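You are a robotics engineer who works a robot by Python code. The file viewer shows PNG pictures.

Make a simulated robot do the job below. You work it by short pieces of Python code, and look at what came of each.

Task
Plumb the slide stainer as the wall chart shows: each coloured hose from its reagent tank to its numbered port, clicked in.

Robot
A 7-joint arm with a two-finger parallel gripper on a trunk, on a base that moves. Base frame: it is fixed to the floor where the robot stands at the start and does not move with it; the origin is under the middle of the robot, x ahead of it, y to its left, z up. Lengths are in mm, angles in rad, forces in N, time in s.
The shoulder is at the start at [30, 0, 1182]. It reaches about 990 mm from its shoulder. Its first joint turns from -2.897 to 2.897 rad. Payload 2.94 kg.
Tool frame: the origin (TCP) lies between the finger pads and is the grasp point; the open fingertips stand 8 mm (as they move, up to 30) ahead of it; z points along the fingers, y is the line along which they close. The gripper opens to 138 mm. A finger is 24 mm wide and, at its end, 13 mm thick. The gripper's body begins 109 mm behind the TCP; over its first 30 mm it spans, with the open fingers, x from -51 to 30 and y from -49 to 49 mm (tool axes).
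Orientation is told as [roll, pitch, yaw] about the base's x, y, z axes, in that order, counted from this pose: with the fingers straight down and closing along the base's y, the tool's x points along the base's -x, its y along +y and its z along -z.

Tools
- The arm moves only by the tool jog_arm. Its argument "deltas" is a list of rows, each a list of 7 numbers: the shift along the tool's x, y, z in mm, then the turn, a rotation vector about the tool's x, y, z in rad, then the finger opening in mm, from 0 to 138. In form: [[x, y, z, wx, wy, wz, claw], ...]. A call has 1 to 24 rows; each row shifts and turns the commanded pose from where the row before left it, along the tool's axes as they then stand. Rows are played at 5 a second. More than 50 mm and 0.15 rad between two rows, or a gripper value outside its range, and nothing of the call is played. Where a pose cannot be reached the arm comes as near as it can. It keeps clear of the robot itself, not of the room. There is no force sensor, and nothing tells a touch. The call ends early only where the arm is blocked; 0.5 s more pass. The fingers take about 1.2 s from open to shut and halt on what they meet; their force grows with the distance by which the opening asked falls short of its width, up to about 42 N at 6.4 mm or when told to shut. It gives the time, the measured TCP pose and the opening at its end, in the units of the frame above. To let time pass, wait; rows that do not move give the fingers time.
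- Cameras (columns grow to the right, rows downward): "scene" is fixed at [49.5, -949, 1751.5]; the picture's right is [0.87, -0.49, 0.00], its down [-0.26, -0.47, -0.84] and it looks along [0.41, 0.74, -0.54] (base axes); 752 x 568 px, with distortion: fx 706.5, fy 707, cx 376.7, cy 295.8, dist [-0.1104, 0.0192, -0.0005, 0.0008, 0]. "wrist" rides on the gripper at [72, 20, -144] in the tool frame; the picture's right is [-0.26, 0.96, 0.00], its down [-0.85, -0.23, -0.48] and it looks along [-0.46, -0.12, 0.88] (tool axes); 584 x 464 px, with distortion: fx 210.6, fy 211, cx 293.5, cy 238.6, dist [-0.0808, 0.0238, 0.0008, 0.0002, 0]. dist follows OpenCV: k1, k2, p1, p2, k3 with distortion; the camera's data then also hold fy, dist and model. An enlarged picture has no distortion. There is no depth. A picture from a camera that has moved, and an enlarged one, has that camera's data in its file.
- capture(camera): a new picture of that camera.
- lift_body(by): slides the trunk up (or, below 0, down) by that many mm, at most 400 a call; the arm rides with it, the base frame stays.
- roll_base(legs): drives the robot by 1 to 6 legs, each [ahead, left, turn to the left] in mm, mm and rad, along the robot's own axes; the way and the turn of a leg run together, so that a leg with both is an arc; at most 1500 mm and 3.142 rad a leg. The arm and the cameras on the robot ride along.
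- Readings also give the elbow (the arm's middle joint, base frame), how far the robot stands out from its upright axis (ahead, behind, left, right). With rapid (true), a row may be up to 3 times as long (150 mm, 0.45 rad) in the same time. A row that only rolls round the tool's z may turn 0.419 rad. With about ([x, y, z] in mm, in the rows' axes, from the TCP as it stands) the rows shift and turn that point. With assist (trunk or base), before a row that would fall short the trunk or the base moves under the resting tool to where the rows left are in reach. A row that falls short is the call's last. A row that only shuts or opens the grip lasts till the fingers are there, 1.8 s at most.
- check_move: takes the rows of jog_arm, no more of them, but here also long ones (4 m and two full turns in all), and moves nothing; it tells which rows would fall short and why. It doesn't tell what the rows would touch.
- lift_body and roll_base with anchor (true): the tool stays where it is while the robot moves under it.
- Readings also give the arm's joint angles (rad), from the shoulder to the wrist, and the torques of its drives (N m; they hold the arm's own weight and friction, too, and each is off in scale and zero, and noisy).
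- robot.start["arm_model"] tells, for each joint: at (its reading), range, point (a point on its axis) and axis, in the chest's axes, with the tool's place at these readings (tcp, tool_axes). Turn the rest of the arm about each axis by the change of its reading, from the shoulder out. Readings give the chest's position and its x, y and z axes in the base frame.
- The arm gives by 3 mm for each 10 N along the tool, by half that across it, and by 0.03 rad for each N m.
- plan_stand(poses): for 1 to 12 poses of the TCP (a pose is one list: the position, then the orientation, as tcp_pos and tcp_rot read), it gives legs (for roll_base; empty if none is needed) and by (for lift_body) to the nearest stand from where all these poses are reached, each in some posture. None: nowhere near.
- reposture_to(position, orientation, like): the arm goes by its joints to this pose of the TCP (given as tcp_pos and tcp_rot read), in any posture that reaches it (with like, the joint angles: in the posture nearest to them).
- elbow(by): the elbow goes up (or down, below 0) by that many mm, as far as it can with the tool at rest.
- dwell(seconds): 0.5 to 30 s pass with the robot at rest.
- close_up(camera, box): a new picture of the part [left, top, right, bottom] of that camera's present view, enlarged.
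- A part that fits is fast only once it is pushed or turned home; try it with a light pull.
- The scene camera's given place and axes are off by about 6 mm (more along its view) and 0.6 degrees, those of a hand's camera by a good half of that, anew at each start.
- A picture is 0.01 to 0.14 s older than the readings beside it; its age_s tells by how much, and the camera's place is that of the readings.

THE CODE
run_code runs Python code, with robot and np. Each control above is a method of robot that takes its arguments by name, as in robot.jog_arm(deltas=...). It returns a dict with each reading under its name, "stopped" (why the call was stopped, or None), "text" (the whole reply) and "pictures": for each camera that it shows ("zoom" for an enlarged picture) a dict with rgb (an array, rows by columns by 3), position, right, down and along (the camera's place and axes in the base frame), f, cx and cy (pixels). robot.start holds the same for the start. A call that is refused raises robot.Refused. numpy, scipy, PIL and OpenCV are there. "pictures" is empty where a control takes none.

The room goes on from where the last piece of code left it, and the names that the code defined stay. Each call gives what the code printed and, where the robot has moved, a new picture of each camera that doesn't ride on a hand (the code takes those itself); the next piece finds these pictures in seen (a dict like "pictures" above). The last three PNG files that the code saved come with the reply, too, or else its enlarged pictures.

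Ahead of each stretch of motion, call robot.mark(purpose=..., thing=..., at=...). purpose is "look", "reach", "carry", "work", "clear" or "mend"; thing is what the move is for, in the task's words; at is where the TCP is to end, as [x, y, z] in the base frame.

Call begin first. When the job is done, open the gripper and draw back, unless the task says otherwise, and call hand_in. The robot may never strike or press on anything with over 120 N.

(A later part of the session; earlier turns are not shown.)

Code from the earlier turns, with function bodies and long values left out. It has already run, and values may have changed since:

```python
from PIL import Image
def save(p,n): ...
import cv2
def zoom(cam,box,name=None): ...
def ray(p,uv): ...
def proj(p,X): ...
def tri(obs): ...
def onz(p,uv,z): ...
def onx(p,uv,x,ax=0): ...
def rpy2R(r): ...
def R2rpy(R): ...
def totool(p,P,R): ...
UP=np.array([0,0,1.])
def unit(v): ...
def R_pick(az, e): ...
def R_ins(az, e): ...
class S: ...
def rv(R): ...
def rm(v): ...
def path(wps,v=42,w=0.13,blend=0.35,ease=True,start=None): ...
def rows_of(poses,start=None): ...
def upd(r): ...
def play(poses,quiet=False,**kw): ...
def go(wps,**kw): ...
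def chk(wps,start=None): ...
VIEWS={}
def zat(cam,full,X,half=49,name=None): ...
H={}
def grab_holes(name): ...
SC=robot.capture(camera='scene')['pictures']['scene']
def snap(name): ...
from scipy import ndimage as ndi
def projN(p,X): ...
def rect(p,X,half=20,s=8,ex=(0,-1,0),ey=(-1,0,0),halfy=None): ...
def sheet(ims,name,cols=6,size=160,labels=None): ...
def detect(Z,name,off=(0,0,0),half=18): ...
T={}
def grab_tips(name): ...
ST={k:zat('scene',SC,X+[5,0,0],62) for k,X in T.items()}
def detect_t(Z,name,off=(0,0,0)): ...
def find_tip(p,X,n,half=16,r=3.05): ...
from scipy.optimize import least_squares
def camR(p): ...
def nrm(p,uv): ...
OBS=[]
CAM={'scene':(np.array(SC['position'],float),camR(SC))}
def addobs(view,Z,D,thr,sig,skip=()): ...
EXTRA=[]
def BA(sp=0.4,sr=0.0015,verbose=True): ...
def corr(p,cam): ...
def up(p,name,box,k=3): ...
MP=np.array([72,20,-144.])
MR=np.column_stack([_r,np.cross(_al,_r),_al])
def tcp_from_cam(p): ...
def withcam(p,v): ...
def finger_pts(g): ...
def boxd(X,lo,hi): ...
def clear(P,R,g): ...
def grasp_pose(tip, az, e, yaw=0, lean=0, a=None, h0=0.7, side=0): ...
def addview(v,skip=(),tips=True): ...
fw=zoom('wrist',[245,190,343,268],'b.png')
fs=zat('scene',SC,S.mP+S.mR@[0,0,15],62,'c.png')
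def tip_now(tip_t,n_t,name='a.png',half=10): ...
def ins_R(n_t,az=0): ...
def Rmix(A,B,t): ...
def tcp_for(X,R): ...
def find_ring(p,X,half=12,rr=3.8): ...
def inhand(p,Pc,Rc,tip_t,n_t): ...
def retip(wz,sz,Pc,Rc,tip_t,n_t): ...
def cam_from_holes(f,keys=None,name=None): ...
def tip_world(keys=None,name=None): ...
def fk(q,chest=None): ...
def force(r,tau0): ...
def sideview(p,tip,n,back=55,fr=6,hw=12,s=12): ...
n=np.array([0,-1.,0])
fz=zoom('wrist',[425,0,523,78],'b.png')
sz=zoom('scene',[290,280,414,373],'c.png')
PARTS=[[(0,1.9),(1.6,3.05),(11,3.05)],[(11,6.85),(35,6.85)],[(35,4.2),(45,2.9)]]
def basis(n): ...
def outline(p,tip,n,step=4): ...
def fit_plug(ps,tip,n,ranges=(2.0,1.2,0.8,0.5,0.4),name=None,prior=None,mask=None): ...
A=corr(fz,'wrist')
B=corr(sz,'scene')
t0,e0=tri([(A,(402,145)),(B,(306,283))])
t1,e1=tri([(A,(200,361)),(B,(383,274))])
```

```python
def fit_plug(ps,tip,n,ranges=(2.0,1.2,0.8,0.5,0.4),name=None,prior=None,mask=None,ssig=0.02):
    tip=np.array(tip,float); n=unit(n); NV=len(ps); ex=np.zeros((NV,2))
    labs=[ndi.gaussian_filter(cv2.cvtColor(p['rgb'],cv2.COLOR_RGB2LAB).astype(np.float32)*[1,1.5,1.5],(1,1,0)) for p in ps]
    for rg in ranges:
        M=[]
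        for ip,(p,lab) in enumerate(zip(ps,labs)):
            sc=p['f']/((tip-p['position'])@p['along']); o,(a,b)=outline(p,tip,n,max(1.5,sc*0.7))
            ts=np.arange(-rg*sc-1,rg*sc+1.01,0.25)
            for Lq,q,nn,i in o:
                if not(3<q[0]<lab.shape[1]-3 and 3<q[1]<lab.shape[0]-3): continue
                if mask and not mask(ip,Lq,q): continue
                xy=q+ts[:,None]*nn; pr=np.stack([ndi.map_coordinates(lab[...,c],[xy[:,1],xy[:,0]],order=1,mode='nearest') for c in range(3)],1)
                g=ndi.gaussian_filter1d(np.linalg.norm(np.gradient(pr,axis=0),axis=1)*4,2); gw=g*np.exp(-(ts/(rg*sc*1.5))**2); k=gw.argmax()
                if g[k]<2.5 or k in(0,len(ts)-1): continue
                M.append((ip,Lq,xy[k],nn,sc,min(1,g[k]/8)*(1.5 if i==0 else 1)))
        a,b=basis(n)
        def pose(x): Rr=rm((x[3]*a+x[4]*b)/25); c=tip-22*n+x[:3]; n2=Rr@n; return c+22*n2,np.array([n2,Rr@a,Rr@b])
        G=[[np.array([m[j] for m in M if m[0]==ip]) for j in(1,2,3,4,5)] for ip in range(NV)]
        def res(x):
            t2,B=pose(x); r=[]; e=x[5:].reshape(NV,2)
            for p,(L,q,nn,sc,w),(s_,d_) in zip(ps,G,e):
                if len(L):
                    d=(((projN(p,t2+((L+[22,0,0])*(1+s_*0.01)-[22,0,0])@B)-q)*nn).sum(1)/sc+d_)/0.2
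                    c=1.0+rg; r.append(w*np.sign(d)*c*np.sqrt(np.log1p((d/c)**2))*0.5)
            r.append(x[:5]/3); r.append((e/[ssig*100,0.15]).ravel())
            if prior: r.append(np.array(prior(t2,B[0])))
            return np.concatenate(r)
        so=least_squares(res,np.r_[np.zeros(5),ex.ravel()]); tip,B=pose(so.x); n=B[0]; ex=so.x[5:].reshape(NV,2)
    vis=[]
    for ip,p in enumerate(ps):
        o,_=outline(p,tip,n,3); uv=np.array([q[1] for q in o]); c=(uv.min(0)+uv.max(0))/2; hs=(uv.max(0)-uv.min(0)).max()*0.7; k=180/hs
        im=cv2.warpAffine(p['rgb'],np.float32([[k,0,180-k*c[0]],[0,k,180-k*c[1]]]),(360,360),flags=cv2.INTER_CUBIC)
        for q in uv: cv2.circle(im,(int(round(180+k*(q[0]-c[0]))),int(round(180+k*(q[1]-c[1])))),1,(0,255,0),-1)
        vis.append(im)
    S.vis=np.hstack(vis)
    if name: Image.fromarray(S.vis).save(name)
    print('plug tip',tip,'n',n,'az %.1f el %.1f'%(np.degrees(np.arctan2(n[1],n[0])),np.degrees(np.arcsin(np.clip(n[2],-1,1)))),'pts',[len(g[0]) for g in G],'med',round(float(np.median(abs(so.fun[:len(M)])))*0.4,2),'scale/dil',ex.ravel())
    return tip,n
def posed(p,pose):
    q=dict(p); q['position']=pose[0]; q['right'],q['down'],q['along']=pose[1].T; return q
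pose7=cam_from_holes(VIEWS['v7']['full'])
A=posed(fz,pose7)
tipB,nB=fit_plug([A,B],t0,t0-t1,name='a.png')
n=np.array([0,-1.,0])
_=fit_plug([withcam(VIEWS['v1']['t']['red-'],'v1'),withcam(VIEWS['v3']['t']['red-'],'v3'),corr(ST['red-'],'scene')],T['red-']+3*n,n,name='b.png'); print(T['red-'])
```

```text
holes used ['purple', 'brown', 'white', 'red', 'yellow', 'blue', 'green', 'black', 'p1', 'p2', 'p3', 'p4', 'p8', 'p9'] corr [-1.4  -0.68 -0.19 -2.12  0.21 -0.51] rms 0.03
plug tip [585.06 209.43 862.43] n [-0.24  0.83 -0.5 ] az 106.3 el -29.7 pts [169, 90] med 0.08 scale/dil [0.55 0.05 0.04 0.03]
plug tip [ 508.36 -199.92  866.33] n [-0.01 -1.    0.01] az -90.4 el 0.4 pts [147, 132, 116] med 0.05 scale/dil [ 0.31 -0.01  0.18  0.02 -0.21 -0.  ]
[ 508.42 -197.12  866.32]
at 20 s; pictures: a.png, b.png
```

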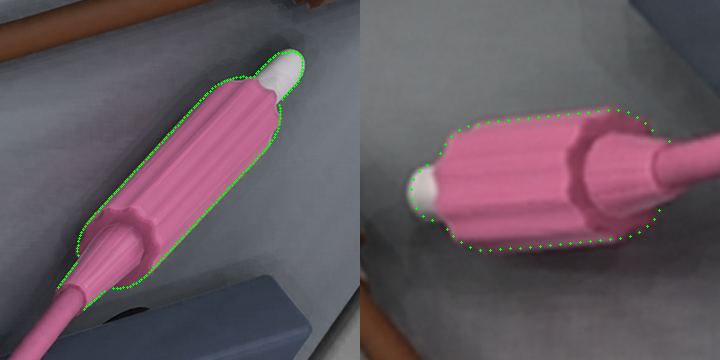

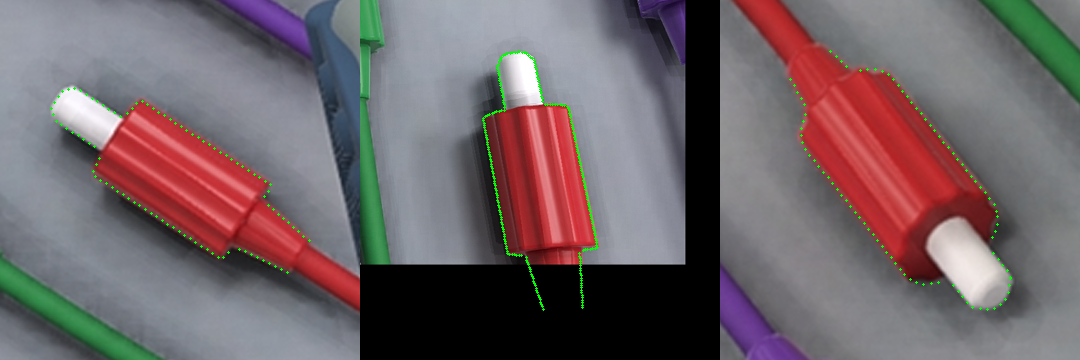

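```python
grab_holes('v7'); addview('v7',tips=False)
# finger pin observations (normalised camera coords); pictures of v4 are fw, fs
CAM['v4']=(np.array(VIEWS['v4']['full']['position'],float),camR(VIEWS['v4']['full']))
D=detect({k:corr(p,'wrist') for k,p in {'green-':fw}.items()} if False else {}, '/tmp/x.png') if False else None
PIN=[(nrm(fw,(432,179)),nrm(fs,(354,224))),(nrm(fw,(121,252)),nrm(fs,(456,168)))]
def tri2(rs):
    A=np.zeros((3,3));b=np.zeros(3)
    for o,d in rs: d=unit(d); M=np.eye(3)-np.outer(d,d);A+=M;b+=M@o
    X=np.linalg.solve(A,b); return X,np.cross(unit(rs[0][1]),unit(rs[1][1]))@(rs[0][0]-rs[1][0])
def pins(w,cams):
    o,Rc=cams['v4']; Rn=Rc@rm(w[3:]*1e-3).T; Rt=Rn@MR.T; P=o-Rn@w[:3]-Rt@MP; os,Rs=cams['scene']; out=[];ms=[]
    for a,b in PIN:
        X,m=tri2([(o,Rc@np.r_[a,1]),(os,Rs@np.r_[b,1])]); out.append(Rt.T@(X-P)); ms.append(m)
    return out,ms
def ex_pin(w,s,pts,cams):
    (a,b),ms=pins(w,cams); return [(a[1]+b[1])/2/0.35,ms[0]/0.3,ms[1]/0.3]
EXTRA[:]=[ex_pin]
BA(sp=0.5,sr=0.0015); print(pins(S.w,S.cams))
for k in H: H[k]=S.pts[k].copy()
for k in T: T[k]=S.pts[k].copy()
for v in('v1','v2','v3','v4','v5','v7'):
    V=VIEWS[v]; Pc,Rc=tcp_from_cam(V['full']); print(v,Pc-V['P'],Pc-V['cP'])
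```

```text
rms 0.3104718408751963 wrist [-1.65 -0.52 -2.62  1.41  0.47 -5.32] [0.35 0.48 0.76 1.08 0.87 1.1 ] 
scene [-4.85 -1.66  2.49 -3.14 -6.39  2.73] 
holes [650.19  -2.89 947.05  -0.08 -49.98  -0.   724.44  -6.11 963.08  -0.38 -49.98  -0.  ] 
sd [0.61 0.49 0.68 0.06 0.07 0.   0.65 0.53 0.67 0.06 0.07 0.   0.78] ztip 865.7473758897629
{'v0': array([ 0.32, -0.17,  0.55,  0.49, -0.8 ,  1.57]), 'v1': array([ 0.52,  0.26, -1.09,  0.09,  0.04, -0.25]), 'v2': array([ 0.24, -0.63,  0.01, -0.1 , -0.47, -1.11]), 'v3': array([-0.06, -0.41,  0.15, -0.47, -0.25, -0.67]), 'v5': array([ 0.05,  0.95,  0.21, -0.34, -0.  , -0.17]), 'v7': array([-1.  , -0.1 , -0.13, -1.45,  0.14, -0.1 ]), 'v4': array([-0.26,  0.19,  0.01, -0.01, -0.05, -0.03])}
([array([12.41, 20.03, -8.51]), array([ 12.65, -19.36,  -8.45])], [np.float64(0.07974463711719994), np.float64(-0.08059863289436062)])
v1 [ 0.54 -0.9   1.18] [ 1.34 -1.5   0.88]
v2 [ 1.19 -1.15 -0.42] [ 1.69 -1.45  0.58]
v3 [ 1.19 -1.49  0.22] [ 2.03 -0.97  0.17]
v4 [ 0.71 -1.03 -0.28] [ 1.36 -1.97  1.23]
v5 [ 0.13 -3.02 -0.91] [ 1.26 -3.11  0.46]
v7 [ 0.76 -1.9  -0.56] [ 2.09 -2.5  -0.39]
at 20 s; pictures: a.png
```

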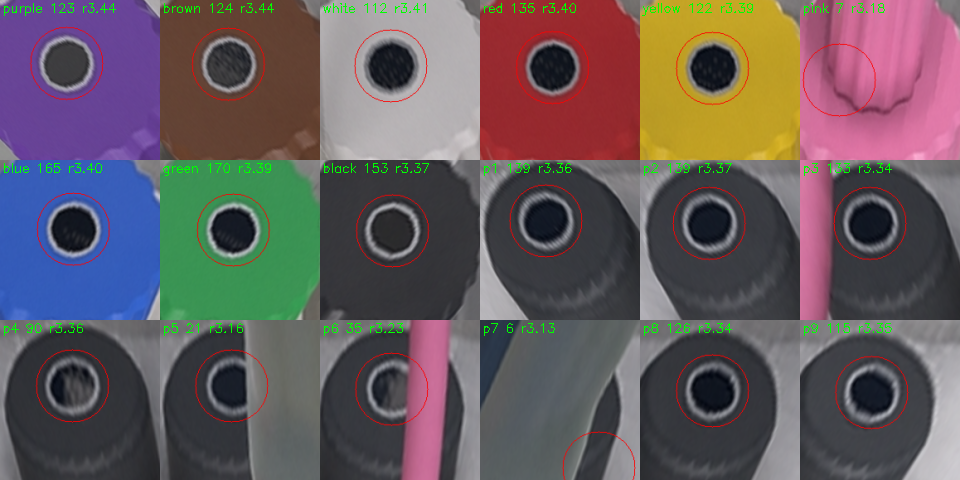

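```python
CX,CY,TIP=0.0,0.3,28.4; ZT=858.75; BIAS=np.array([1.7,-1.8,0.3])
def clear(P,R,g):
    X=P+finger_pts(g)@R.T
    d=dict(table=X[:,2].min()-ZT,tray=boxd(X,[620,-236,800],[700,230,877]).min(),tank=boxd(X,[625,-225,800],[700,219,935]).min(),cap=boxd(X,[634,-219,800],[667,213,947]).min(),
      shelf=boxd(X,[703,-243,800],[760,230,953]).min(),body=boxd(X,[745,-245,800],[900,232,1030]).min())
    for k,(t,n) in LYING.items():
        dd=99
        for s0,s1,r in((0,11,3.1),(11,35,7),(35,45,4),(45,80,2.3)):
            s=(t-X)@n; rad=np.linalg.norm(t-X-s[:,None]*n,axis=1)
            dd=min(dd,np.hypot(np.maximum(rad-r,0),np.maximum(np.maximum(s0-s,s-s1),0)).min())
        d['plugs']=min(d.get('plugs',99),dd)
    return {k:round(float(v),1) for k,v in d.items()}
LYING={}
for k in T:
    if not k.startswith('pink'): n=np.array([0,1. if k[-1]=='+' else -1.,0]); LYING[k]=(T[k]+2.9*n,n)
def gpose(tip,n,e=42,d=6.5,lean=0,yaw=0,side=0,gap_front=3.0,upv=None):
    """true TCP pose for gripping plug (tip end, direction n); d: depth of finger corner past the axis"""
    n=unit(n); u=UP if upv is None else np.array(upv,float); u=unit(u-n*(n@u)); u=rm(n*np.radians(lean))@u
    er=np.radians(e); a=24*np.sin(er)+gap_front; A=np.array(tip)-n*(11+a)
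    n2=rm(u*np.radians(yaw))@n
    z=n2*np.cos(er)-u*np.sin(er); x=n2*np.sin(er)+u*np.cos(er); R=np.column_stack([x,np.cross(z,x),z])
    C=A-u*d+side*np.cross(u,n2)
    return C-R@[-12+CX,CY,TIP],R
pose7=cam_from_holes(VIEWS['v7']['full']); A=posed(fz,pose7); B=corr(sz,'scene')
tipB,nB=fit_plug([A,B],tipB,nB,ranges=(1,0.6,0.4))
for e in(35,42):
  for lean in(0,-8,-14):
    for d in(7,9):
        P_,R_=gpose(tipB,nB,e,d,lean); print(e,lean,d,clear(P_,R_,24),clear(P_-R_[:,2]*25,R_,24)['tank'])
```

```text
holes used ['purple', 'brown', 'white', 'red', 'yellow', 'blue', 'green', 'black', 'p1', 'p2', 'p3', 'p4', 'p8', 'p9'] corr [-1.02 -0.12 -0.15 -1.37  0.13 -0.07] rms 0.03
plug tip [585.67 209.04 862.12] n [-0.24  0.83 -0.5 ] az 106.2 el -29.8 pts [169, 90] med 0.08 scale/dil [ 0.64  0.04 -0.05  0.04]
35 0 7 {'table': 11.1, 'tray': 2.0, 'tank': -6.8, 'cap': -3.3, 'shelf': 53.4, 'body': 77.3, 'plugs': 4.4} -8.1
35 0 9 {'table': 9.3, 'tray': 1.7, 'tank': -8.4, 'cap': -3.6, 'shelf': 52.1, 'body': 76.9, 'plugs': 3.3} -8.4
35 -8 7 {'table': 8.7, 'tray': 2.2, 'tank': -2.6, 'cap': 1.9, 'shelf': 63.8, 'body': 91.0, 'plugs': 3.8} -3.7
35 -8 9 {'table': 7.0, 'tray': 1.6, 'tank': -4.3, 'cap': 1.4, 'shelf': 62.4, 'body': 90.3, 'plugs': 2.9} -4.2
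35 -14 7 {'table': 7.1, 'tray': 3.8, 'tank': -0.3, 'cap': 6.2, 'shelf': 71.5, 'body': 99.7, 'plugs': 2.9} -0.0
35 -14 9 {'table': 5.4, 'tray': 2.2, 'tank': -1.7, 'cap': 5.5, 'shelf': 70.0, 'body': 99.0, 'plugs': 2.2} -0.8
42 0 7 {'table': 12.2, 'tray': 1.6, 'tank': -5.4, 'cap': -1.7, 'shelf': 62.3, 'body': 84.5, 'plugs': 5.7} -6.8
42 0 9 {'table': 10.5, 'tray': 1.3, 'tank': -5.7, 'cap': -1.9, 'shelf': 60.9, 'body': 83.9, 'plugs': 4.5} -7.1
42 -8 7 {'table': 9.9, 'tray': 2.6, 'tank': -1.7, 'cap': 4.5, 'shelf': 73.5, 'body': 98.1, 'plugs': 4.5} -1.6
42 -8 9 {'table': 8.1, 'tray': 1.3, 'tank': -2.2, 'cap': 3.9, 'shelf': 72.4, 'body': 97.6, 'plugs': 3.6} -2.2
42 -14 7 {'table': 8.2, 'tray': 3.5, 'tank': 0.9, 'cap': 9.4, 'shelf': 78.4, 'body': 106.6, 'plugs': 3.5} 2.5
42 -14 9 {'table': 6.5, 'tray': 2.7, 'tank': 0.2, 'cap': 8.7, 'shelf': 77.7, 'body': 105.9, 'plugs': 2.4} 1.8
at 20 s; pictures: 364_zoom.png, 365_zoom.png, 366_zoom.png
```

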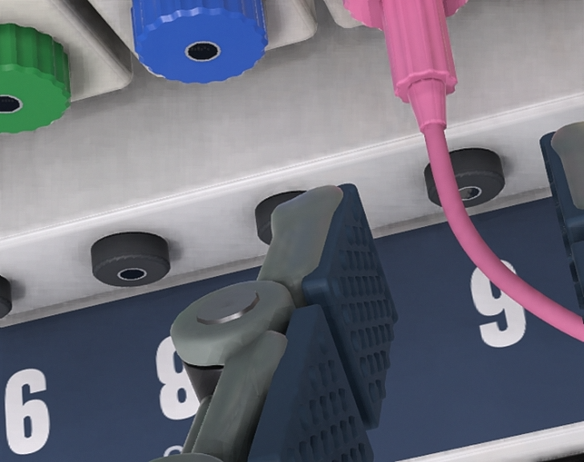

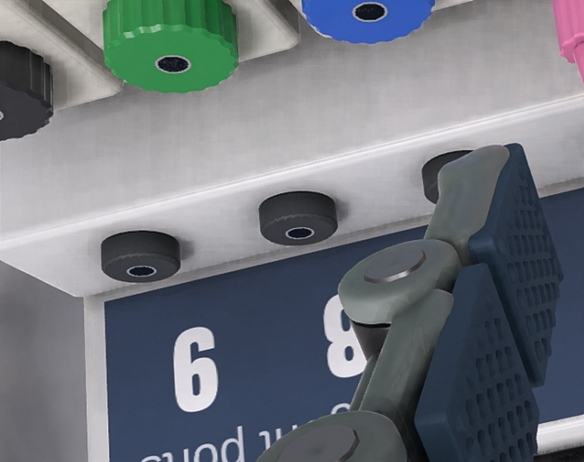

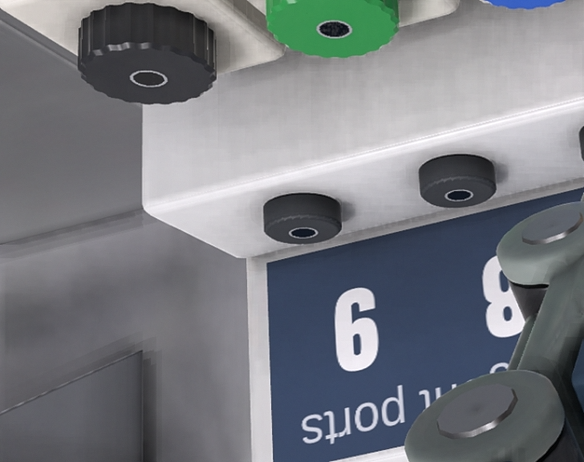

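```python
for lean in(-14,-20,-26):
  for yaw in(0,-8):
    for d in(6,7.5):
        P_,R_=gpose(tipB,nB,43,d,lean,yaw,side=0.7); print(lean,yaw,d,clear(P_,R_,23),clear(P_-R_[:,2]*25,R_,24)['tank'],np.degrees(R2rpy(R_)))
```

```text
-14 0 6 {'table': 9.2, 'tray': 5.0, 'tank': 2.5, 'cap': 11.3, 'shelf': 80.3, 'body': 108.6, 'plugs': 3.9} 3.9 [ 12.62  16.1  -63.17]
-14 0 7.5 {'table': 7.9, 'tray': 4.3, 'tank': 2.0, 'cap': 10.8, 'shelf': 79.8, 'body': 108.0, 'plugs': 3.1} 3.3 [ 12.62  16.1  -63.17]
-14 -8 6 {'table': 7.8, 'tray': 5.2, 'tank': 4.9, 'cap': 13.9, 'shelf': 82.9, 'body': 121.7, 'plugs': 2.6} 8.5 [ 16.89  17.49 -68.68]
-14 -8 7.5 {'table': 6.5, 'tray': 4.1, 'tank': 4.3, 'cap': 13.3, 'shelf': 82.3, 'body': 121.2, 'plugs': 1.6} 8.0 [ 16.89  17.49 -68.68]
-20 0 6 {'table': 7.6, 'tray': 6.3, 'tank': 5.4, 'cap': 14.4, 'shelf': 83.4, 'body': 117.5, 'plugs': 2.3} 8.4 [ 17.89  14.94 -58.77]
-20 0 7.5 {'table': 6.3, 'tray': 5.1, 'tank': 4.8, 'cap': 13.8, 'shelf': 82.8, 'body': 116.8, 'plugs': 1.5} 7.7 [ 17.89  14.94 -58.77]
-20 -8 6 {'table': 6.2, 'tray': 6.8, 'tank': 7.6, 'cap': 16.6, 'shelf': 85.6, 'body': 127.6, 'plugs': 1.5} 12.8 [ 22.29  16.82 -64.1 ]
-20 -8 7.5 {'table': 5.0, 'tray': 5.5, 'tank': 6.9, 'cap': 15.9, 'shelf': 84.9, 'body': 126.9, 'plugs': 1.0} 12.1 [ 22.29  16.82 -64.1 ]
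-26 0 6 {'table': 6.1, 'tray': 8.1, 'tank': 8.6, 'cap': 17.6, 'shelf': 86.6, 'body': 126.5, 'plugs': 0.7} 13.1 [ 23.03  13.41 -54.54]
-26 0 7.5 {'table': 4.9, 'tray': 6.7, 'tank': 7.8, 'cap': 16.8, 'shelf': 85.8, 'body': 125.7, 'plugs': 0.0} 12.3 [ 23.03  13.41 -54.54]
-26 -8 6 {'table': 4.5, 'tray': 8.8, 'tank': 10.3, 'cap': 19.3, 'shelf': 88.3, 'body': 130.3, 'plugs': 0.1} 16.9 [ 27.6   15.74 -59.63]
-26 -8 7.5 {'table': 3.3, 'tray': 7.4, 'tank': 9.5, 'cap': 18.5, 'shelf': 87.5, 'body': 129.5, 'plugs': 0.0} 16.1 [ 27.6   15.74 -59.63]
at 20 s; pictures: none, as the robot has not moved
```

```python
def blank(): Image.fromarray(np.zeros((8,8,3),np.uint8)).save('z.png')
GP=dict(e=43,d=6.5,lean=-17,yaw=-3,side=0.7)
Pg,Rg=gpose(tipB,nB,**GP); Ph=Pg-Rg[:,2]*32-BIAS
robot.mark(purpose='reach',thing='pink hose',at=[float(v) for v in Pg])
Rm=Rmix(S.R,Rg,0.6)
wps=[([555,85,1030],Rm,25),(Ph-Rg[:,2]*35,Rg,24),(Ph,Rg,24)]
ps=path(wps,v=36,w=0.12); print(len(ps),[min(clear(p+BIAS,r,g).values()) for p,r,g in ps]); print(robot.check_move(deltas=rows_of(ps))['text'])
play(ps)
f=snap('v8'); save(f,'a.png'); pose8=cam_from_holes(f)
A=posed(zat('wrist',corr(f,'wrist'),tipB-20*nB,name='b.png'),pose8); B=corr(zat('scene',corr(SC,'scene'),tipB,62,'c.png'),'scene')
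t2,n2=fit_plug([A],tipB,nB,name='b.png',ssig=0.003)
```

```text
14 [96.9, 95.7, 93.7, 91.1, 88.7, 85.4, 80.2, 73.1, 63.6, 51.3, 39.2, 26.3, 15.2, 9.1]
every row is in reach
t 23.4 tcp [580.6 170.2 929.2] err [ 1.06 -0.52 -0.87] rot err [-0.04  0.24  0.15] gap 24.4 q [-0.422, 0.778, -0.393, 1.702, 1.002, 0.761, 0.529]
holes used ['purple', 'brown', 'p1', 'p2'] corr [ 1.74 -0.55  0.57 -0.52 -0.81 -0.09] rms 0.03
plug tip [585.25 208.92 863.84] n [-0.25  0.82 -0.52] az 106.9 el -31.1 pts [134] med 0.05 scale/dil [-0.    0.02]
at 23 s; pictures: scene, a.png, c.png, b.png
```

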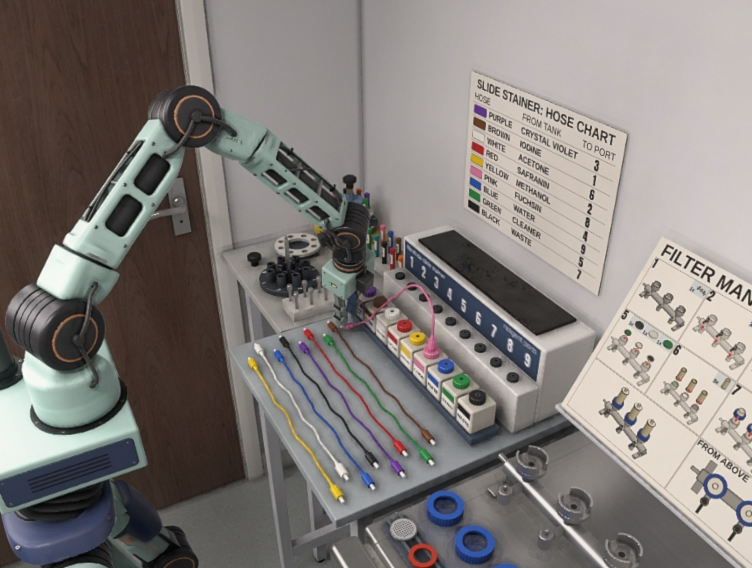

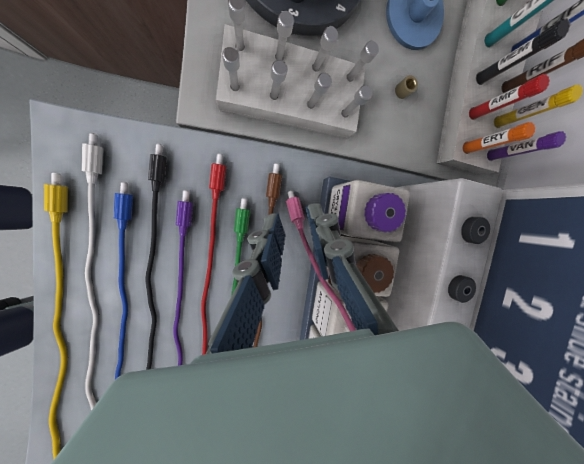

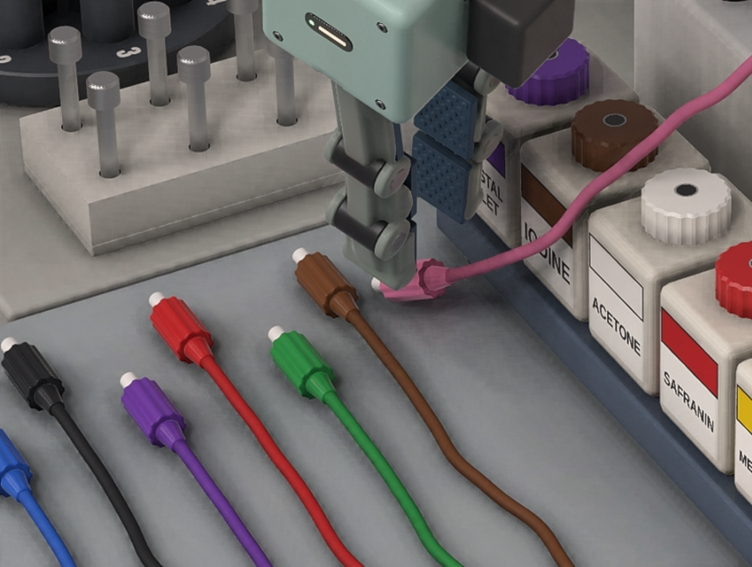

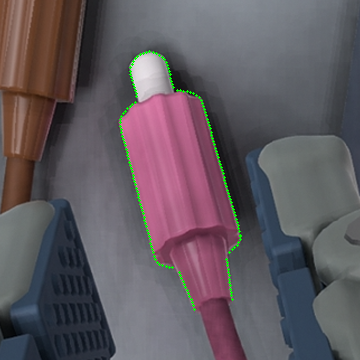

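```python
grab_holes('v8'); grab_tips('v8'); addview('v8',skip=('pink+','pink-')); BA(sp=0.6,sr=0.0015); print(pins(S.w,S.cams))
for k in H: H[k]=S.pts[k].copy()
for k in T: T[k]=S.pts[k].copy()
def tool_from_pose(pose):
    o,Rc=pose; Rn=Rc@rm(S.w[3:]*1e-3).T; Rt=Rn@MR.T; return o-Rn@S.w[:3]-Rt@MP,Rt
tipB,nB=fit_plug([posed(A,S.cams['v8']),posed(fz,S.cams['v7']),corr(sz,'scene')],tipB,nB,name='c.png')
Pt,Rt=tool_from_pose(S.cams['v8']); print(Pt-S.P,np.degrees(rv(Rt@S.R.T)))
```

```text
rms 1.5037231428714357 wrist [-1.45 -0.45 -3.27  1.08  0.95 -6.  ] [0.34 0.4  0.66 0.98 0.76 0.99] 
scene [-3.99 -1.74  2.85 -2.97 -7.6   2.09] 
holes [649.53  -2.47 947.49  -0.02 -49.98   0.   723.7   -5.65 963.57  -0.32 -49.96  -0.  ] 
sd [0.47 0.34 0.66 0.05 0.07 0.   0.53 0.36 0.66 0.05 0.07 0.   0.73] ztip 866.4552428996999
{'v0': array([ 0.22, -0.41,  0.23,  0.18, -0.49,  1.97]), 'v1': array([ 0.35,  0.14, -1.29, -0.52,  0.04,  0.3 ]), 'v2': array([ 0.16, -0.54, -0.06, -0.28, -0.51, -0.44]), 'v3': array([-0.09, -0.39,  0.21, -0.68, -0.46,  0.01]), 'v5': array([-0.05,  1.02,  0.27,  0.15,  0.1 ,  0.27]), 'v7': array([-1.12, -0.07, -0.08, -1.  ,  0.29,  0.27]), 'v4': array([-0.34,  0.3 ,  0.05, -0.02, -0.05, -0.02]), 'v8': array([ 0.75,  0.05,  0.25, -0.57, -0.55, -2.55])}
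([array([12.52, 20.32, -9.03]), array([ 12.73, -19.07,  -9.  ])], [np.float64(0.02506972687514294), np.float64(-0.09380249583090312)])
plug tip [584.85 209.68 862.27] n [-0.26  0.83 -0.49] az 107.1 el -29.5 pts [137, 169, 89] med 0.09 scale/dil [ 0.26  0.04 -0.11  0.09 -0.22  0.05]
[ 1.79 -1.06 -0.61] [-0.04  0.23 -0.04]
at 23 s; pictures: a.png, b.png, c.png
```

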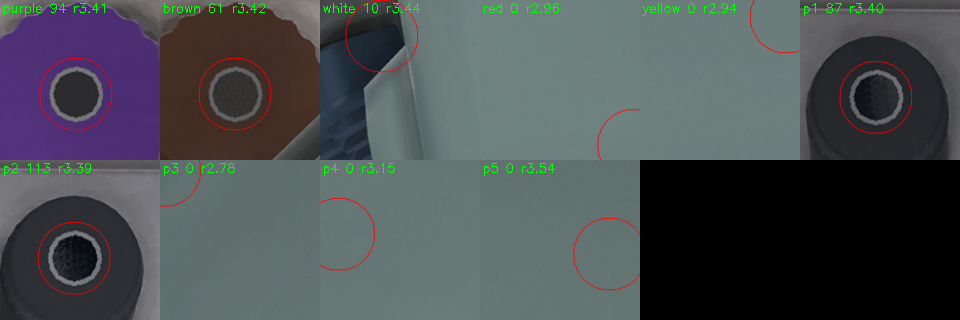

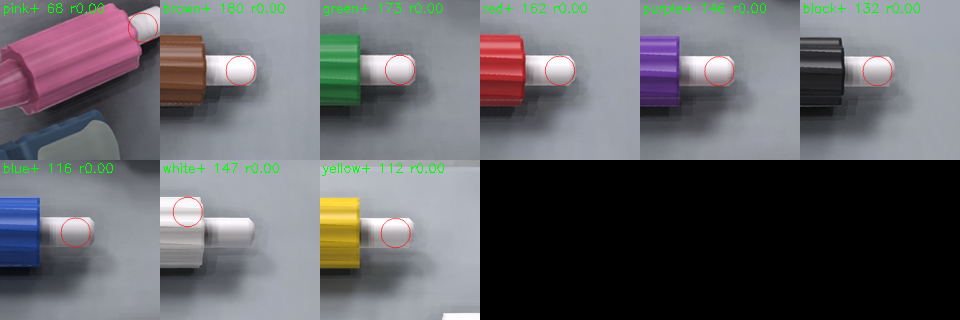

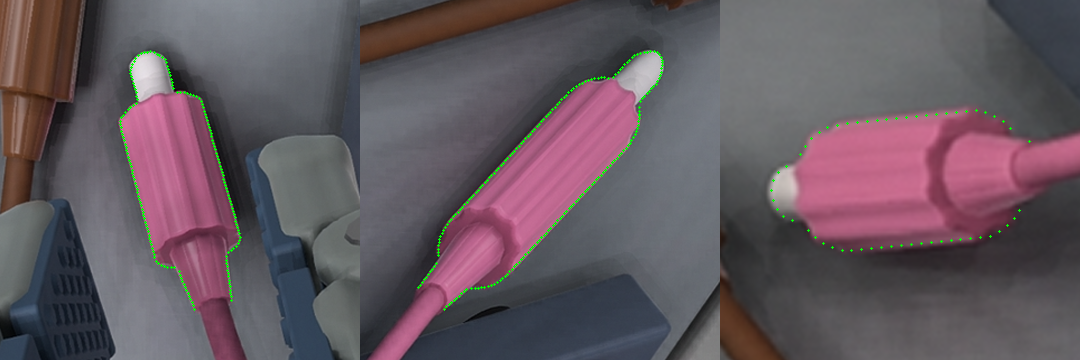

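```python
OBS[:]=[o for o in OBS if not(o[0]=='v8' and o[1]=='white+')]
BA(sp=0.6,sr=0.0015); pn=pins(S.w,S.cams); print(pn)
for k in H: H[k]=S.pts[k].copy()
for k in T: T[k]=S.pts[k].copy()
ZT=T['red-'][2]-7; CX=(pn[0][0][0]+pn[0][1][0])/2-12.5; CY=(pn[0][0][1]+pn[0][1][1])/2; TIP=pn[0][0][2]+36.8; print(ZT,CX,CY,TIP)
for k in LYING: LYING[k]=(T[k]+2.9*LYING[k][1],LYING[k][1])
tipB,nB=fit_plug([posed(A,S.cams['v8']),posed(fz,S.cams['v7']),corr(sz,'scene')],tipB,nB,ranges=(0.8,0.4))
Pt,Rt=tool_from_pose(S.cams['v8']); off=Pt-S.P
Pg,Rg=gpose(tipB,nB,**GP); print(off,clear(Pg,Rg,24))
ps=path([(Pg-off,Rg,24)],v=14); ps+=[ps[-1],(Pg-off,Rg,0)]
play(ps)
def look(X,names=('b.png','c.png'),keys=None):
    f=robot.capture(camera='wrist')['pictures']['wrist']; pose=cam_from_holes(f,keys); S.f=f; S.pose=pose; S.Pt,S.Rt=tool_from_pose(pose)
    A=posed(zat('wrist',posed(f,pose),X,name=names[0]),pose); B=corr(zat('scene',corr(SC,'scene'),X,62,names[1]),'scene'); S.A,S.B=A,B
    print('true-cmd',S.Pt-S.P,np.degrees(rv(S.Rt@S.R.T)))
    return A,B
A,B=look(tipB-20*nB)
t2,n2=fit_plug([A],tipB,nB,name='a.png',ssig=0.003); print(S.Rt.T@(t2-S.Pt),S.Rt.T@n2)
```

```text
rms 0.3352224655662465 wrist [-1.42 -0.34 -3.32  1.47  0.91 -6.03] [0.34 0.4  0.65 0.97 0.75 0.99] 
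scene [-3.98 -1.99  2.7  -3.13 -7.63  2.32] 
holes [649.51  -2.44 947.5   -0.02 -49.98   0.   723.7   -5.62 963.54  -0.32 -49.97  -0.  ] 
sd [0.47 0.34 0.66 0.05 0.07 0.   0.53 0.36 0.65 0.05 0.07 0.   0.73] ztip 866.4454993018223
{'v0': array([ 0.24, -0.38,  0.35,  0.14, -0.53,  1.86]), 'v1': array([ 0.37,  0.14, -1.26, -0.29,  0.11,  0.24]), 'v2': array([ 0.16, -0.55, -0.09, -0.14, -0.43, -0.59]), 'v3': array([-0.1 , -0.42,  0.18, -0.5 , -0.36, -0.09]), 'v5': array([-0.03,  1.03,  0.22,  0.12,  0.07,  0.19]), 'v7': array([-1.08, -0.07, -0.11, -1.01,  0.23,  0.21]), 'v4': array([-0.36,  0.3 ,  0.05, -0.02, -0.05, -0.02]), 'v8': array([ 0.68,  0.04,  0.27, -0.22, -0.15, -1.65])}
([array([12.47, 20.34, -9.05]), array([ 12.68, -19.07,  -9.02])], [np.float64(0.022261619399707586), np.float64(-0.08882741703932527)])
859.4454993018223 0.07472263606899787 0.6334697795501985 27.746777414120928
plug tip [584.74 209.66 862.35] n [-0.26  0.83 -0.49] az 107.2 el -29.5 pts [137, 168, 90] med 0.08 scale/dil [ 0.35  0.04 -0.2   0.1  -0.27  0.05]
[ 1.71 -1.07 -0.59] {'table': 6.6, 'tray': 5.4, 'tank': 4.3, 'cap': 13.3, 'shelf': 82.3, 'body': 116.8, 'plugs': 1.8}
t 25.3 tcp [584.7 180.4 901.8] err [ 1.29 -1.87  0.88] rot err [ 0.17 -0.21 -0.45] gap 13.2 q [-0.405, 0.838, -0.347, 1.679, 1.045, 0.719, 0.485]
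holes used ['purple', 'brown', 'p1', 'p2'] corr [ 0.24 -0.76 -0.56 -0.86  0.28  0.39] rms 0.03
true-cmd [ 1.41 -1.84  0.32] [ 0.09 -0.18 -0.47]
plug tip [585.01 210.04 863.95] n [-0.2   0.84 -0.51] az 103.2 el -30.4 pts [119] med 0.12 scale/dil [-0.01 -0.  ]
[14.52  0.52 45.34] [ 0.66 -0.01  0.75]
at 25 s; pictures: scene, b.png, c.png, a.png
```

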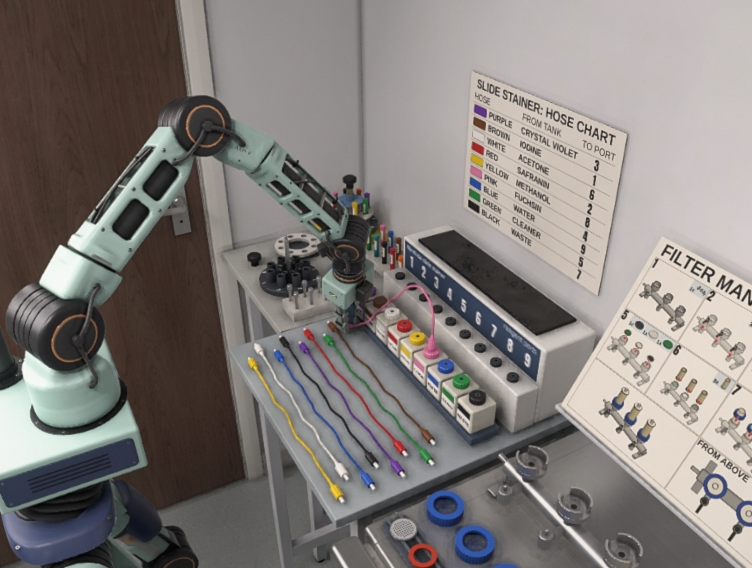

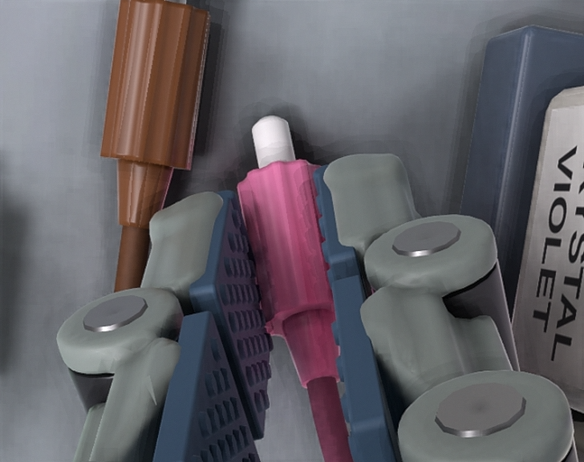

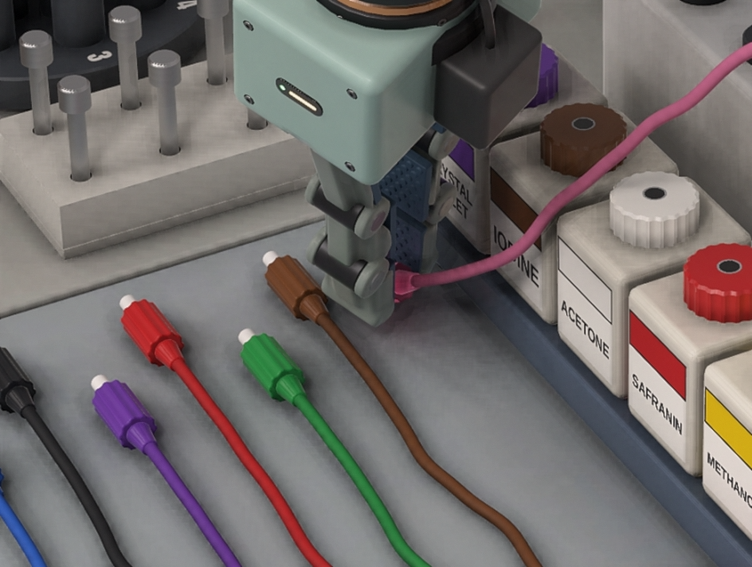

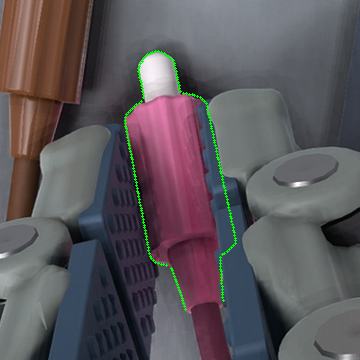

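```python
def fit_inhand(t0,n0,name='a.png',sd=0.5,sn=0.02):
    f=robot.capture(camera='wrist')['pictures']['wrist']; Pc,Rc=tcp_from_cam(f)
    q=totool(corr(zoom('wrist',[245,180,343,258]),'wrist'),Pc,Rc); S.q=q
    t0=np.array(t0,float).copy(); t0[1]=CY; n0=unit([n0[0],0,n0[2]]); d=unit(t0-q['position'])
    def prior(t,n): return [(t-t0)@d/sd,(t-25*n)[1]/0.6-CY/0.6,n[1]/0.015,(n[0]*n0[2]-n[2]*n0[0])/sn]
    def mask(ip,L,uv):
        s=-L[0]; c=projN(q,t0-s*n0)
        return s<11.5 or uv[0]<c[0]
    t,n=fit_plug([q],t0,n0,name=name,prior=prior,mask=mask,ssig=0.02,ranges=(1.5,1.0,0.6,0.4))
    print('in hand: shift',t-t0,'e %.1f -> %.1f'%(np.degrees(np.arctan2(n0[0],n0[2])),np.degrees(np.arctan2(n[0],n[2]))))
    return t,n
tip_t,n_t=fit_inhand(S.Rt.T@(tipB-S.Pt),S.Rt.T@nB)   # tip_t is now the very end of the nipple
def tcp_for(X,R): return np.array(X,float)-R@tip_t-BIAS
BIAS=np.array([1.3,-1.8,0.2])
Ri=ins_R(n_t); Rg=S.R.copy(); h=H['p4']
Pf=tcp_for(h+[0,0,3.5],Ri)
robot.mark(purpose='carry',thing='pink hose',at=[float(v) for v in tcp_for(h+[0,0,-11],Ri)])
Rm=Rmix(Rg,Ri,0.25); Rn=Rmix(Rg,Ri,0.85)
ps=path([(S.P-Rg[:,2]*55,Rg),(tcp_for([590,170,990],Rm),Rm),(tcp_for([680,75,1020],Rn),Rn),(Pf+[-2,0,22],Ri),(Pf,Ri)],v=32,w=0.12)
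print(len(ps),[min(clear(p+BIAS,r,13).values()) for p,r,g in ps]); print(robot.check_move(deltas=rows_of(ps))['text'])
```

```text
plug tip [14.14  0.35 46.67] n [ 0.68 -0.01  0.73] az -0.6 el 47.3 pts [91] med 0.11 scale/dil [0.14 0.01]
in hand: shift [ 0.27 -0.28  0.05] e 43.1 -> 42.7
16 [11.6, 19.6, 24.6, 39.0, 55.2, 63.2, 66.9, 70.1, 70.8, 73.6, 73.5, 63.6, 52.0, 32.8, 16.1, 14.7]
every row is in reach
at 25 s; pictures: scene, a.png
```

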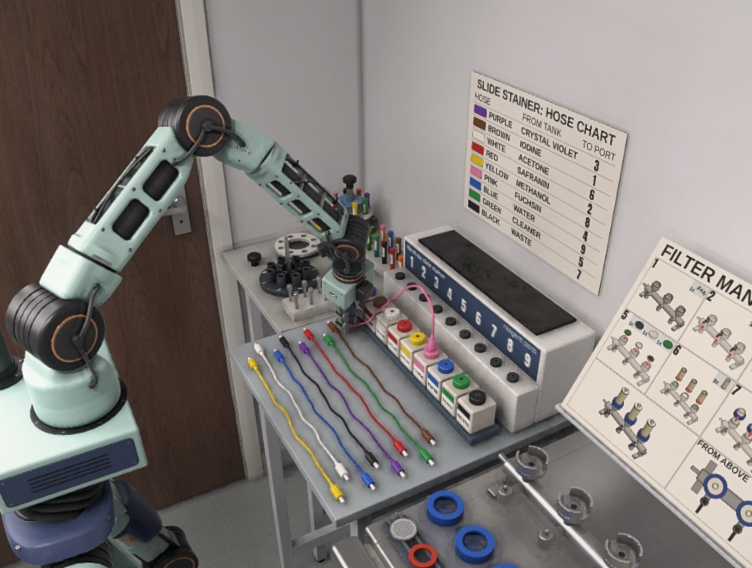

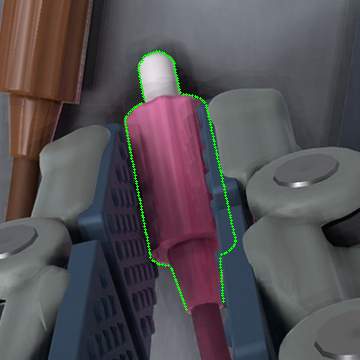

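```python
ps=path([(S.P-Rg[:,2]*55,Rg),(tcp_for([590,170,990],Rm),Rm),(tcp_for([680,75,1020],Rn),Rn),(Pf+[-2,0,22],Ri),(Pf+[0,0,4],Ri)],v=32,w=0.12)+[(Pf,Ri,0)]
play(ps)
def hover_check(h,refit=True):
    global tip_t,n_t
    if refit: tip_t,n_t=fit_inhand(tip_t,n_t)
    A,B=look(h+[0,0,8]); X=S.Pt+S.Rt@tip_t; n=S.Rt@n_t
    print('tip-hole',X-h,'axis',n*57.3); return X-h
dv=hover_check(h)
```

```text
t 29.2 tcp [ 703.2   45.1 1010.6] err [ 1.76 -0.37 -0.11] rot err [-0.01 -0.01 -0.3 ] gap 13.2 q [-0.166, 0.623, -0.094, 1.815, 0.433, -0.042, -0.321]
plug tip [14.18  0.55 46.67] n [0.68 0.   0.73] az 0.1 el 47.2 pts [91] med 0.13 scale/dil [-0.18  0.  ]
in hand: shift [ 0.03 -0.08  0.  ] e 42.7 -> 42.8
holes used ['purple', 'brown', 'white', 'red', 'yellow', 'blue', 'green', 'p1', 'p2', 'p3', 'p4', 'p5', 'p6', 'p7', 'p8', 'p9'] corr [ 0.19 -0.96  0.09 -1.09 -0.38  0.3 ] rms 0.02
true-cmd [ 1.81 -1.81 -0.31] [ 0.02 -0.09 -0.32]
tip-hole [0.56 0.08 3.01] axis [  0.01   0.49 -57.3 ]
at 29 s; pictures: scene, a.png, b.png, c.png
```

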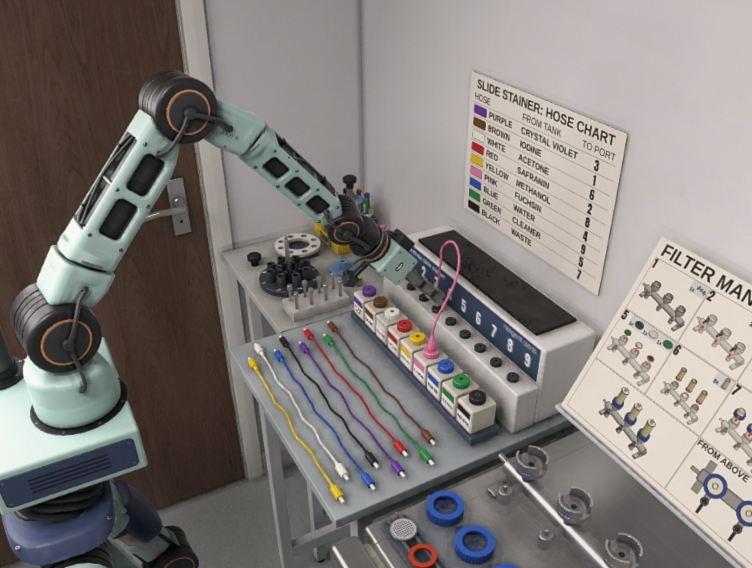

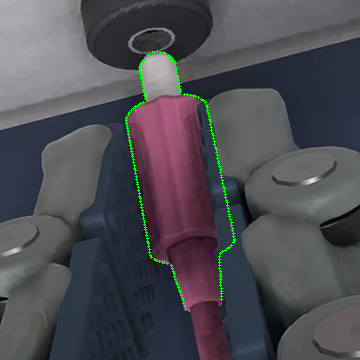

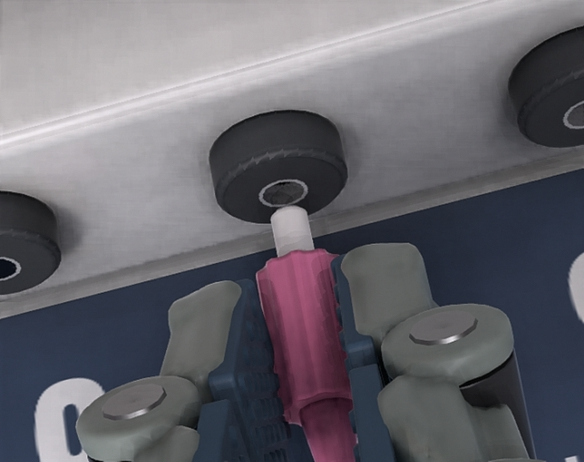

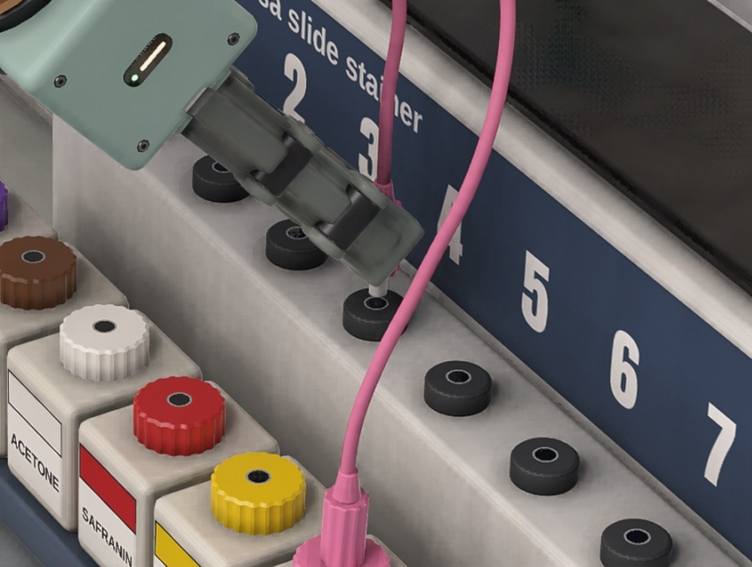

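```python
def press(h,dv,over=10.0,pull=True):
    tau0=np.array(S.last['joint torques']); Pa=S.P-[dv[0],dv[1],0]; R_=S.R.copy()
    zs=[-dv[2]+1.0,-dv[2]-2.5]+list(np.linspace(-dv[2]-2.5,-dv[2]-11.5-over,5)[1:])
    r=play([(Pa+[0,0,z],R_,0) for z in zs])
    A,B=look(h+[0,0,8]); X=S.Pt+S.Rt@tip_t; print('pressed: tip-hole',X-h,'F',force(r,tau0))
    S.tau0=tau0; d1=X[2]-h[2]
    if d1>-10.7 or not pull: print('NOT pulled'); return False
    up_=(S.Pt[2]-S.P[2])+3.0
    r=play([(S.P+[0,0,up_*t],R_,0) for t in(0.5,1)])
    A,B=look(h+[0,0,8]); X=S.Pt+S.Rt@tip_t; print('pulled: tip-hole',X-h,'F',force(r,tau0))
    t,n=fit_inhand(tip_t,n_t) if False else (None,None)
    ok=abs(X[2]-h[2]-d1)<0.5; print('HOLDS' if ok else 'MOVED'); return ok
robot.mark(purpose='work',thing='pink hose',at=[float(v) for v in S.P+[0,0,-14.5]])
press(h,dv)
```

```text
t 30.6 tcp [702.4  44.9 995. ] err [ 1.52 -0.49  8.79] rot err [-0.06 -1.15 -0.28] gap 12.8 q [-0.126, 0.654, -0.042, 1.826, 0.414, -0.108, -0.318]
holes used ['purple', 'brown', 'white', 'red', 'yellow', 'blue', 'green', 'p1', 'p2', 'p3', 'p5', 'p6', 'p7', 'p8', 'p9'] corr [-0.45 -0.66  0.43  0.82  2.69  0.19] rms 0.03
true-cmd [ 2.28 -2.14  9.4 ] [-0.   -1.03 -0.4 ]
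pressed: tip-hole [  1.19  -0.38 -11.43] F [  4.55   0.95 -14.28]
t 31.2 tcp [702.7  45.  995.4] err [ 1.82 -0.39 -3.21] rot err [-0.01 -0.18 -0.24] gap 12.8 q [-0.136, 0.646, -0.058, 1.822, 0.417, -0.08, -0.319]
holes used ['purple', 'brown', 'white', 'red', 'yellow', 'blue', 'green', 'p1', 'p2', 'p3', 'p5', 'p6', 'p7', 'p8', 'p9'] corr [ 1.74 -0.78  0.99 -0.53 -3.18 -0.64] rms 0.03
true-cmd [ 2.61 -2.03 -2.74] [ 0.   -0.27 -0.23]
pulled: tip-hole [  0.93  -0.2  -11.46] F [-4.49  0.62  3.55]
HOLDS
at 31 s; pictures: scene, b.png, c.png
```

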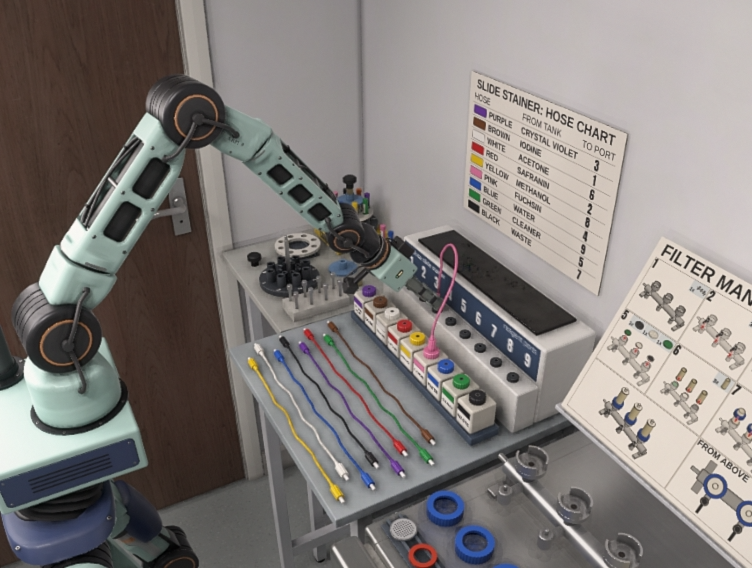

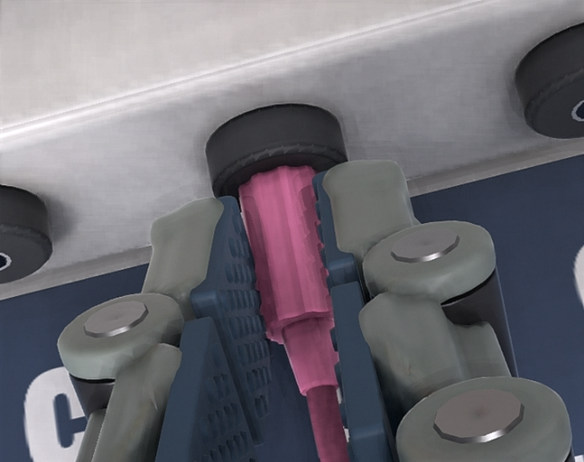

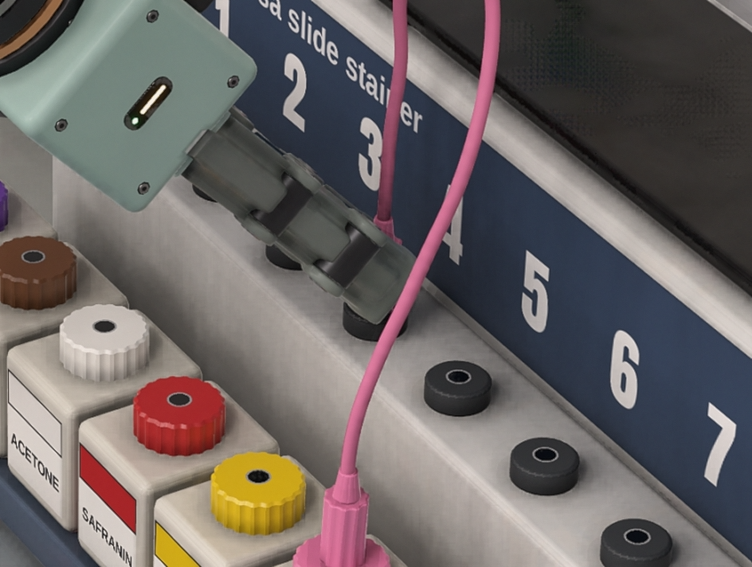

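```python
BIAS=np.array([1.7,-1.6,0.0])
def release_rows(back=55,g=26):
    P_=S.P+[0,0,-1.5]; R_=S.R.copy()
    return [(P_,R_,g)],(P_,R_,g),(P_-R_[:,2]*back,R_,g)
def mk(purpose,thing,at): robot.mark(purpose=purpose,thing=thing,at=[float(v) for v in at])
def show_clear(ps): print(len(ps),[min(clear(p+BIAS,r,max(g,13)).values()) for p,r,g in ps])
def do_release(thing,back=60,extra=None):
    rows,st_,wp=release_rows(back); wps=[wp]+(extra or [])
    mk('clear',thing,wps[-1][0]); play(rows+path(wps,v=28,start=st_))
def approach(Pg,Rg,n,vias,g=24,hgt=30):
    ad=unit(UP-0.35*np.array([n[0],n[1],0]))
    Pc=Pg-BIAS
    ps=path(vias+[(Pc+ad*(hgt+25),Rg,g),(Pc+ad*12,Rg,g)],v=38,w=0.125)
    return ps+[(Pc+ad*4,Rg,g),(Pc,Rg,g),(Pc,Rg,g),(Pc,Rg,0)]
tip0,n0=LYING.pop('brown+'); LYING.pop('brown-')
Pg,Rg=gpose(tip0,n0,e=42,d=6.5); print(clear(Pg,Rg,24))
do_release('pink hose',back=75)
f=snap('v9'); save(f,'a.png'); zoom('scene',[370,220,540,370],'b.png')
ps=approach(Pg,Rg,n0,[([585,90,1050],Rmix(S.R,Rg,0.35),24)]); show_clear(ps); print(robot.check_move(deltas=rows_of(ps))['text'])
```

```text
{'table': 0.5, 'tray': 20.5, 'tank': 10.5, 'cap': 19.0, 'shelf': 88.0, 'body': 130.0, 'plugs': 1.0}
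t 32.6 tcp [ 651.7   43.9 1053.1] err [ 1.72 -1.08  0.9 ] rot err [ 0.07 -0.18 -0.22] gap 25.5 q [-0.222, 0.436, -0.147, 1.99, 0.431, -0.028, -0.316]
23 [71.5, 73.2, 71.9, 73.5, 76.9, 75.6, 72.3, 68.6, 62.4, 54.6, 47.0, 40.4, 35.8, 30.9, 28.1, 26.5, 23.1, 19.5, 6.2, 3.7, 0.5, 0.5, 0.5]
every row is in reach
at 33 s; pictures: scene, a.png, b.png
```

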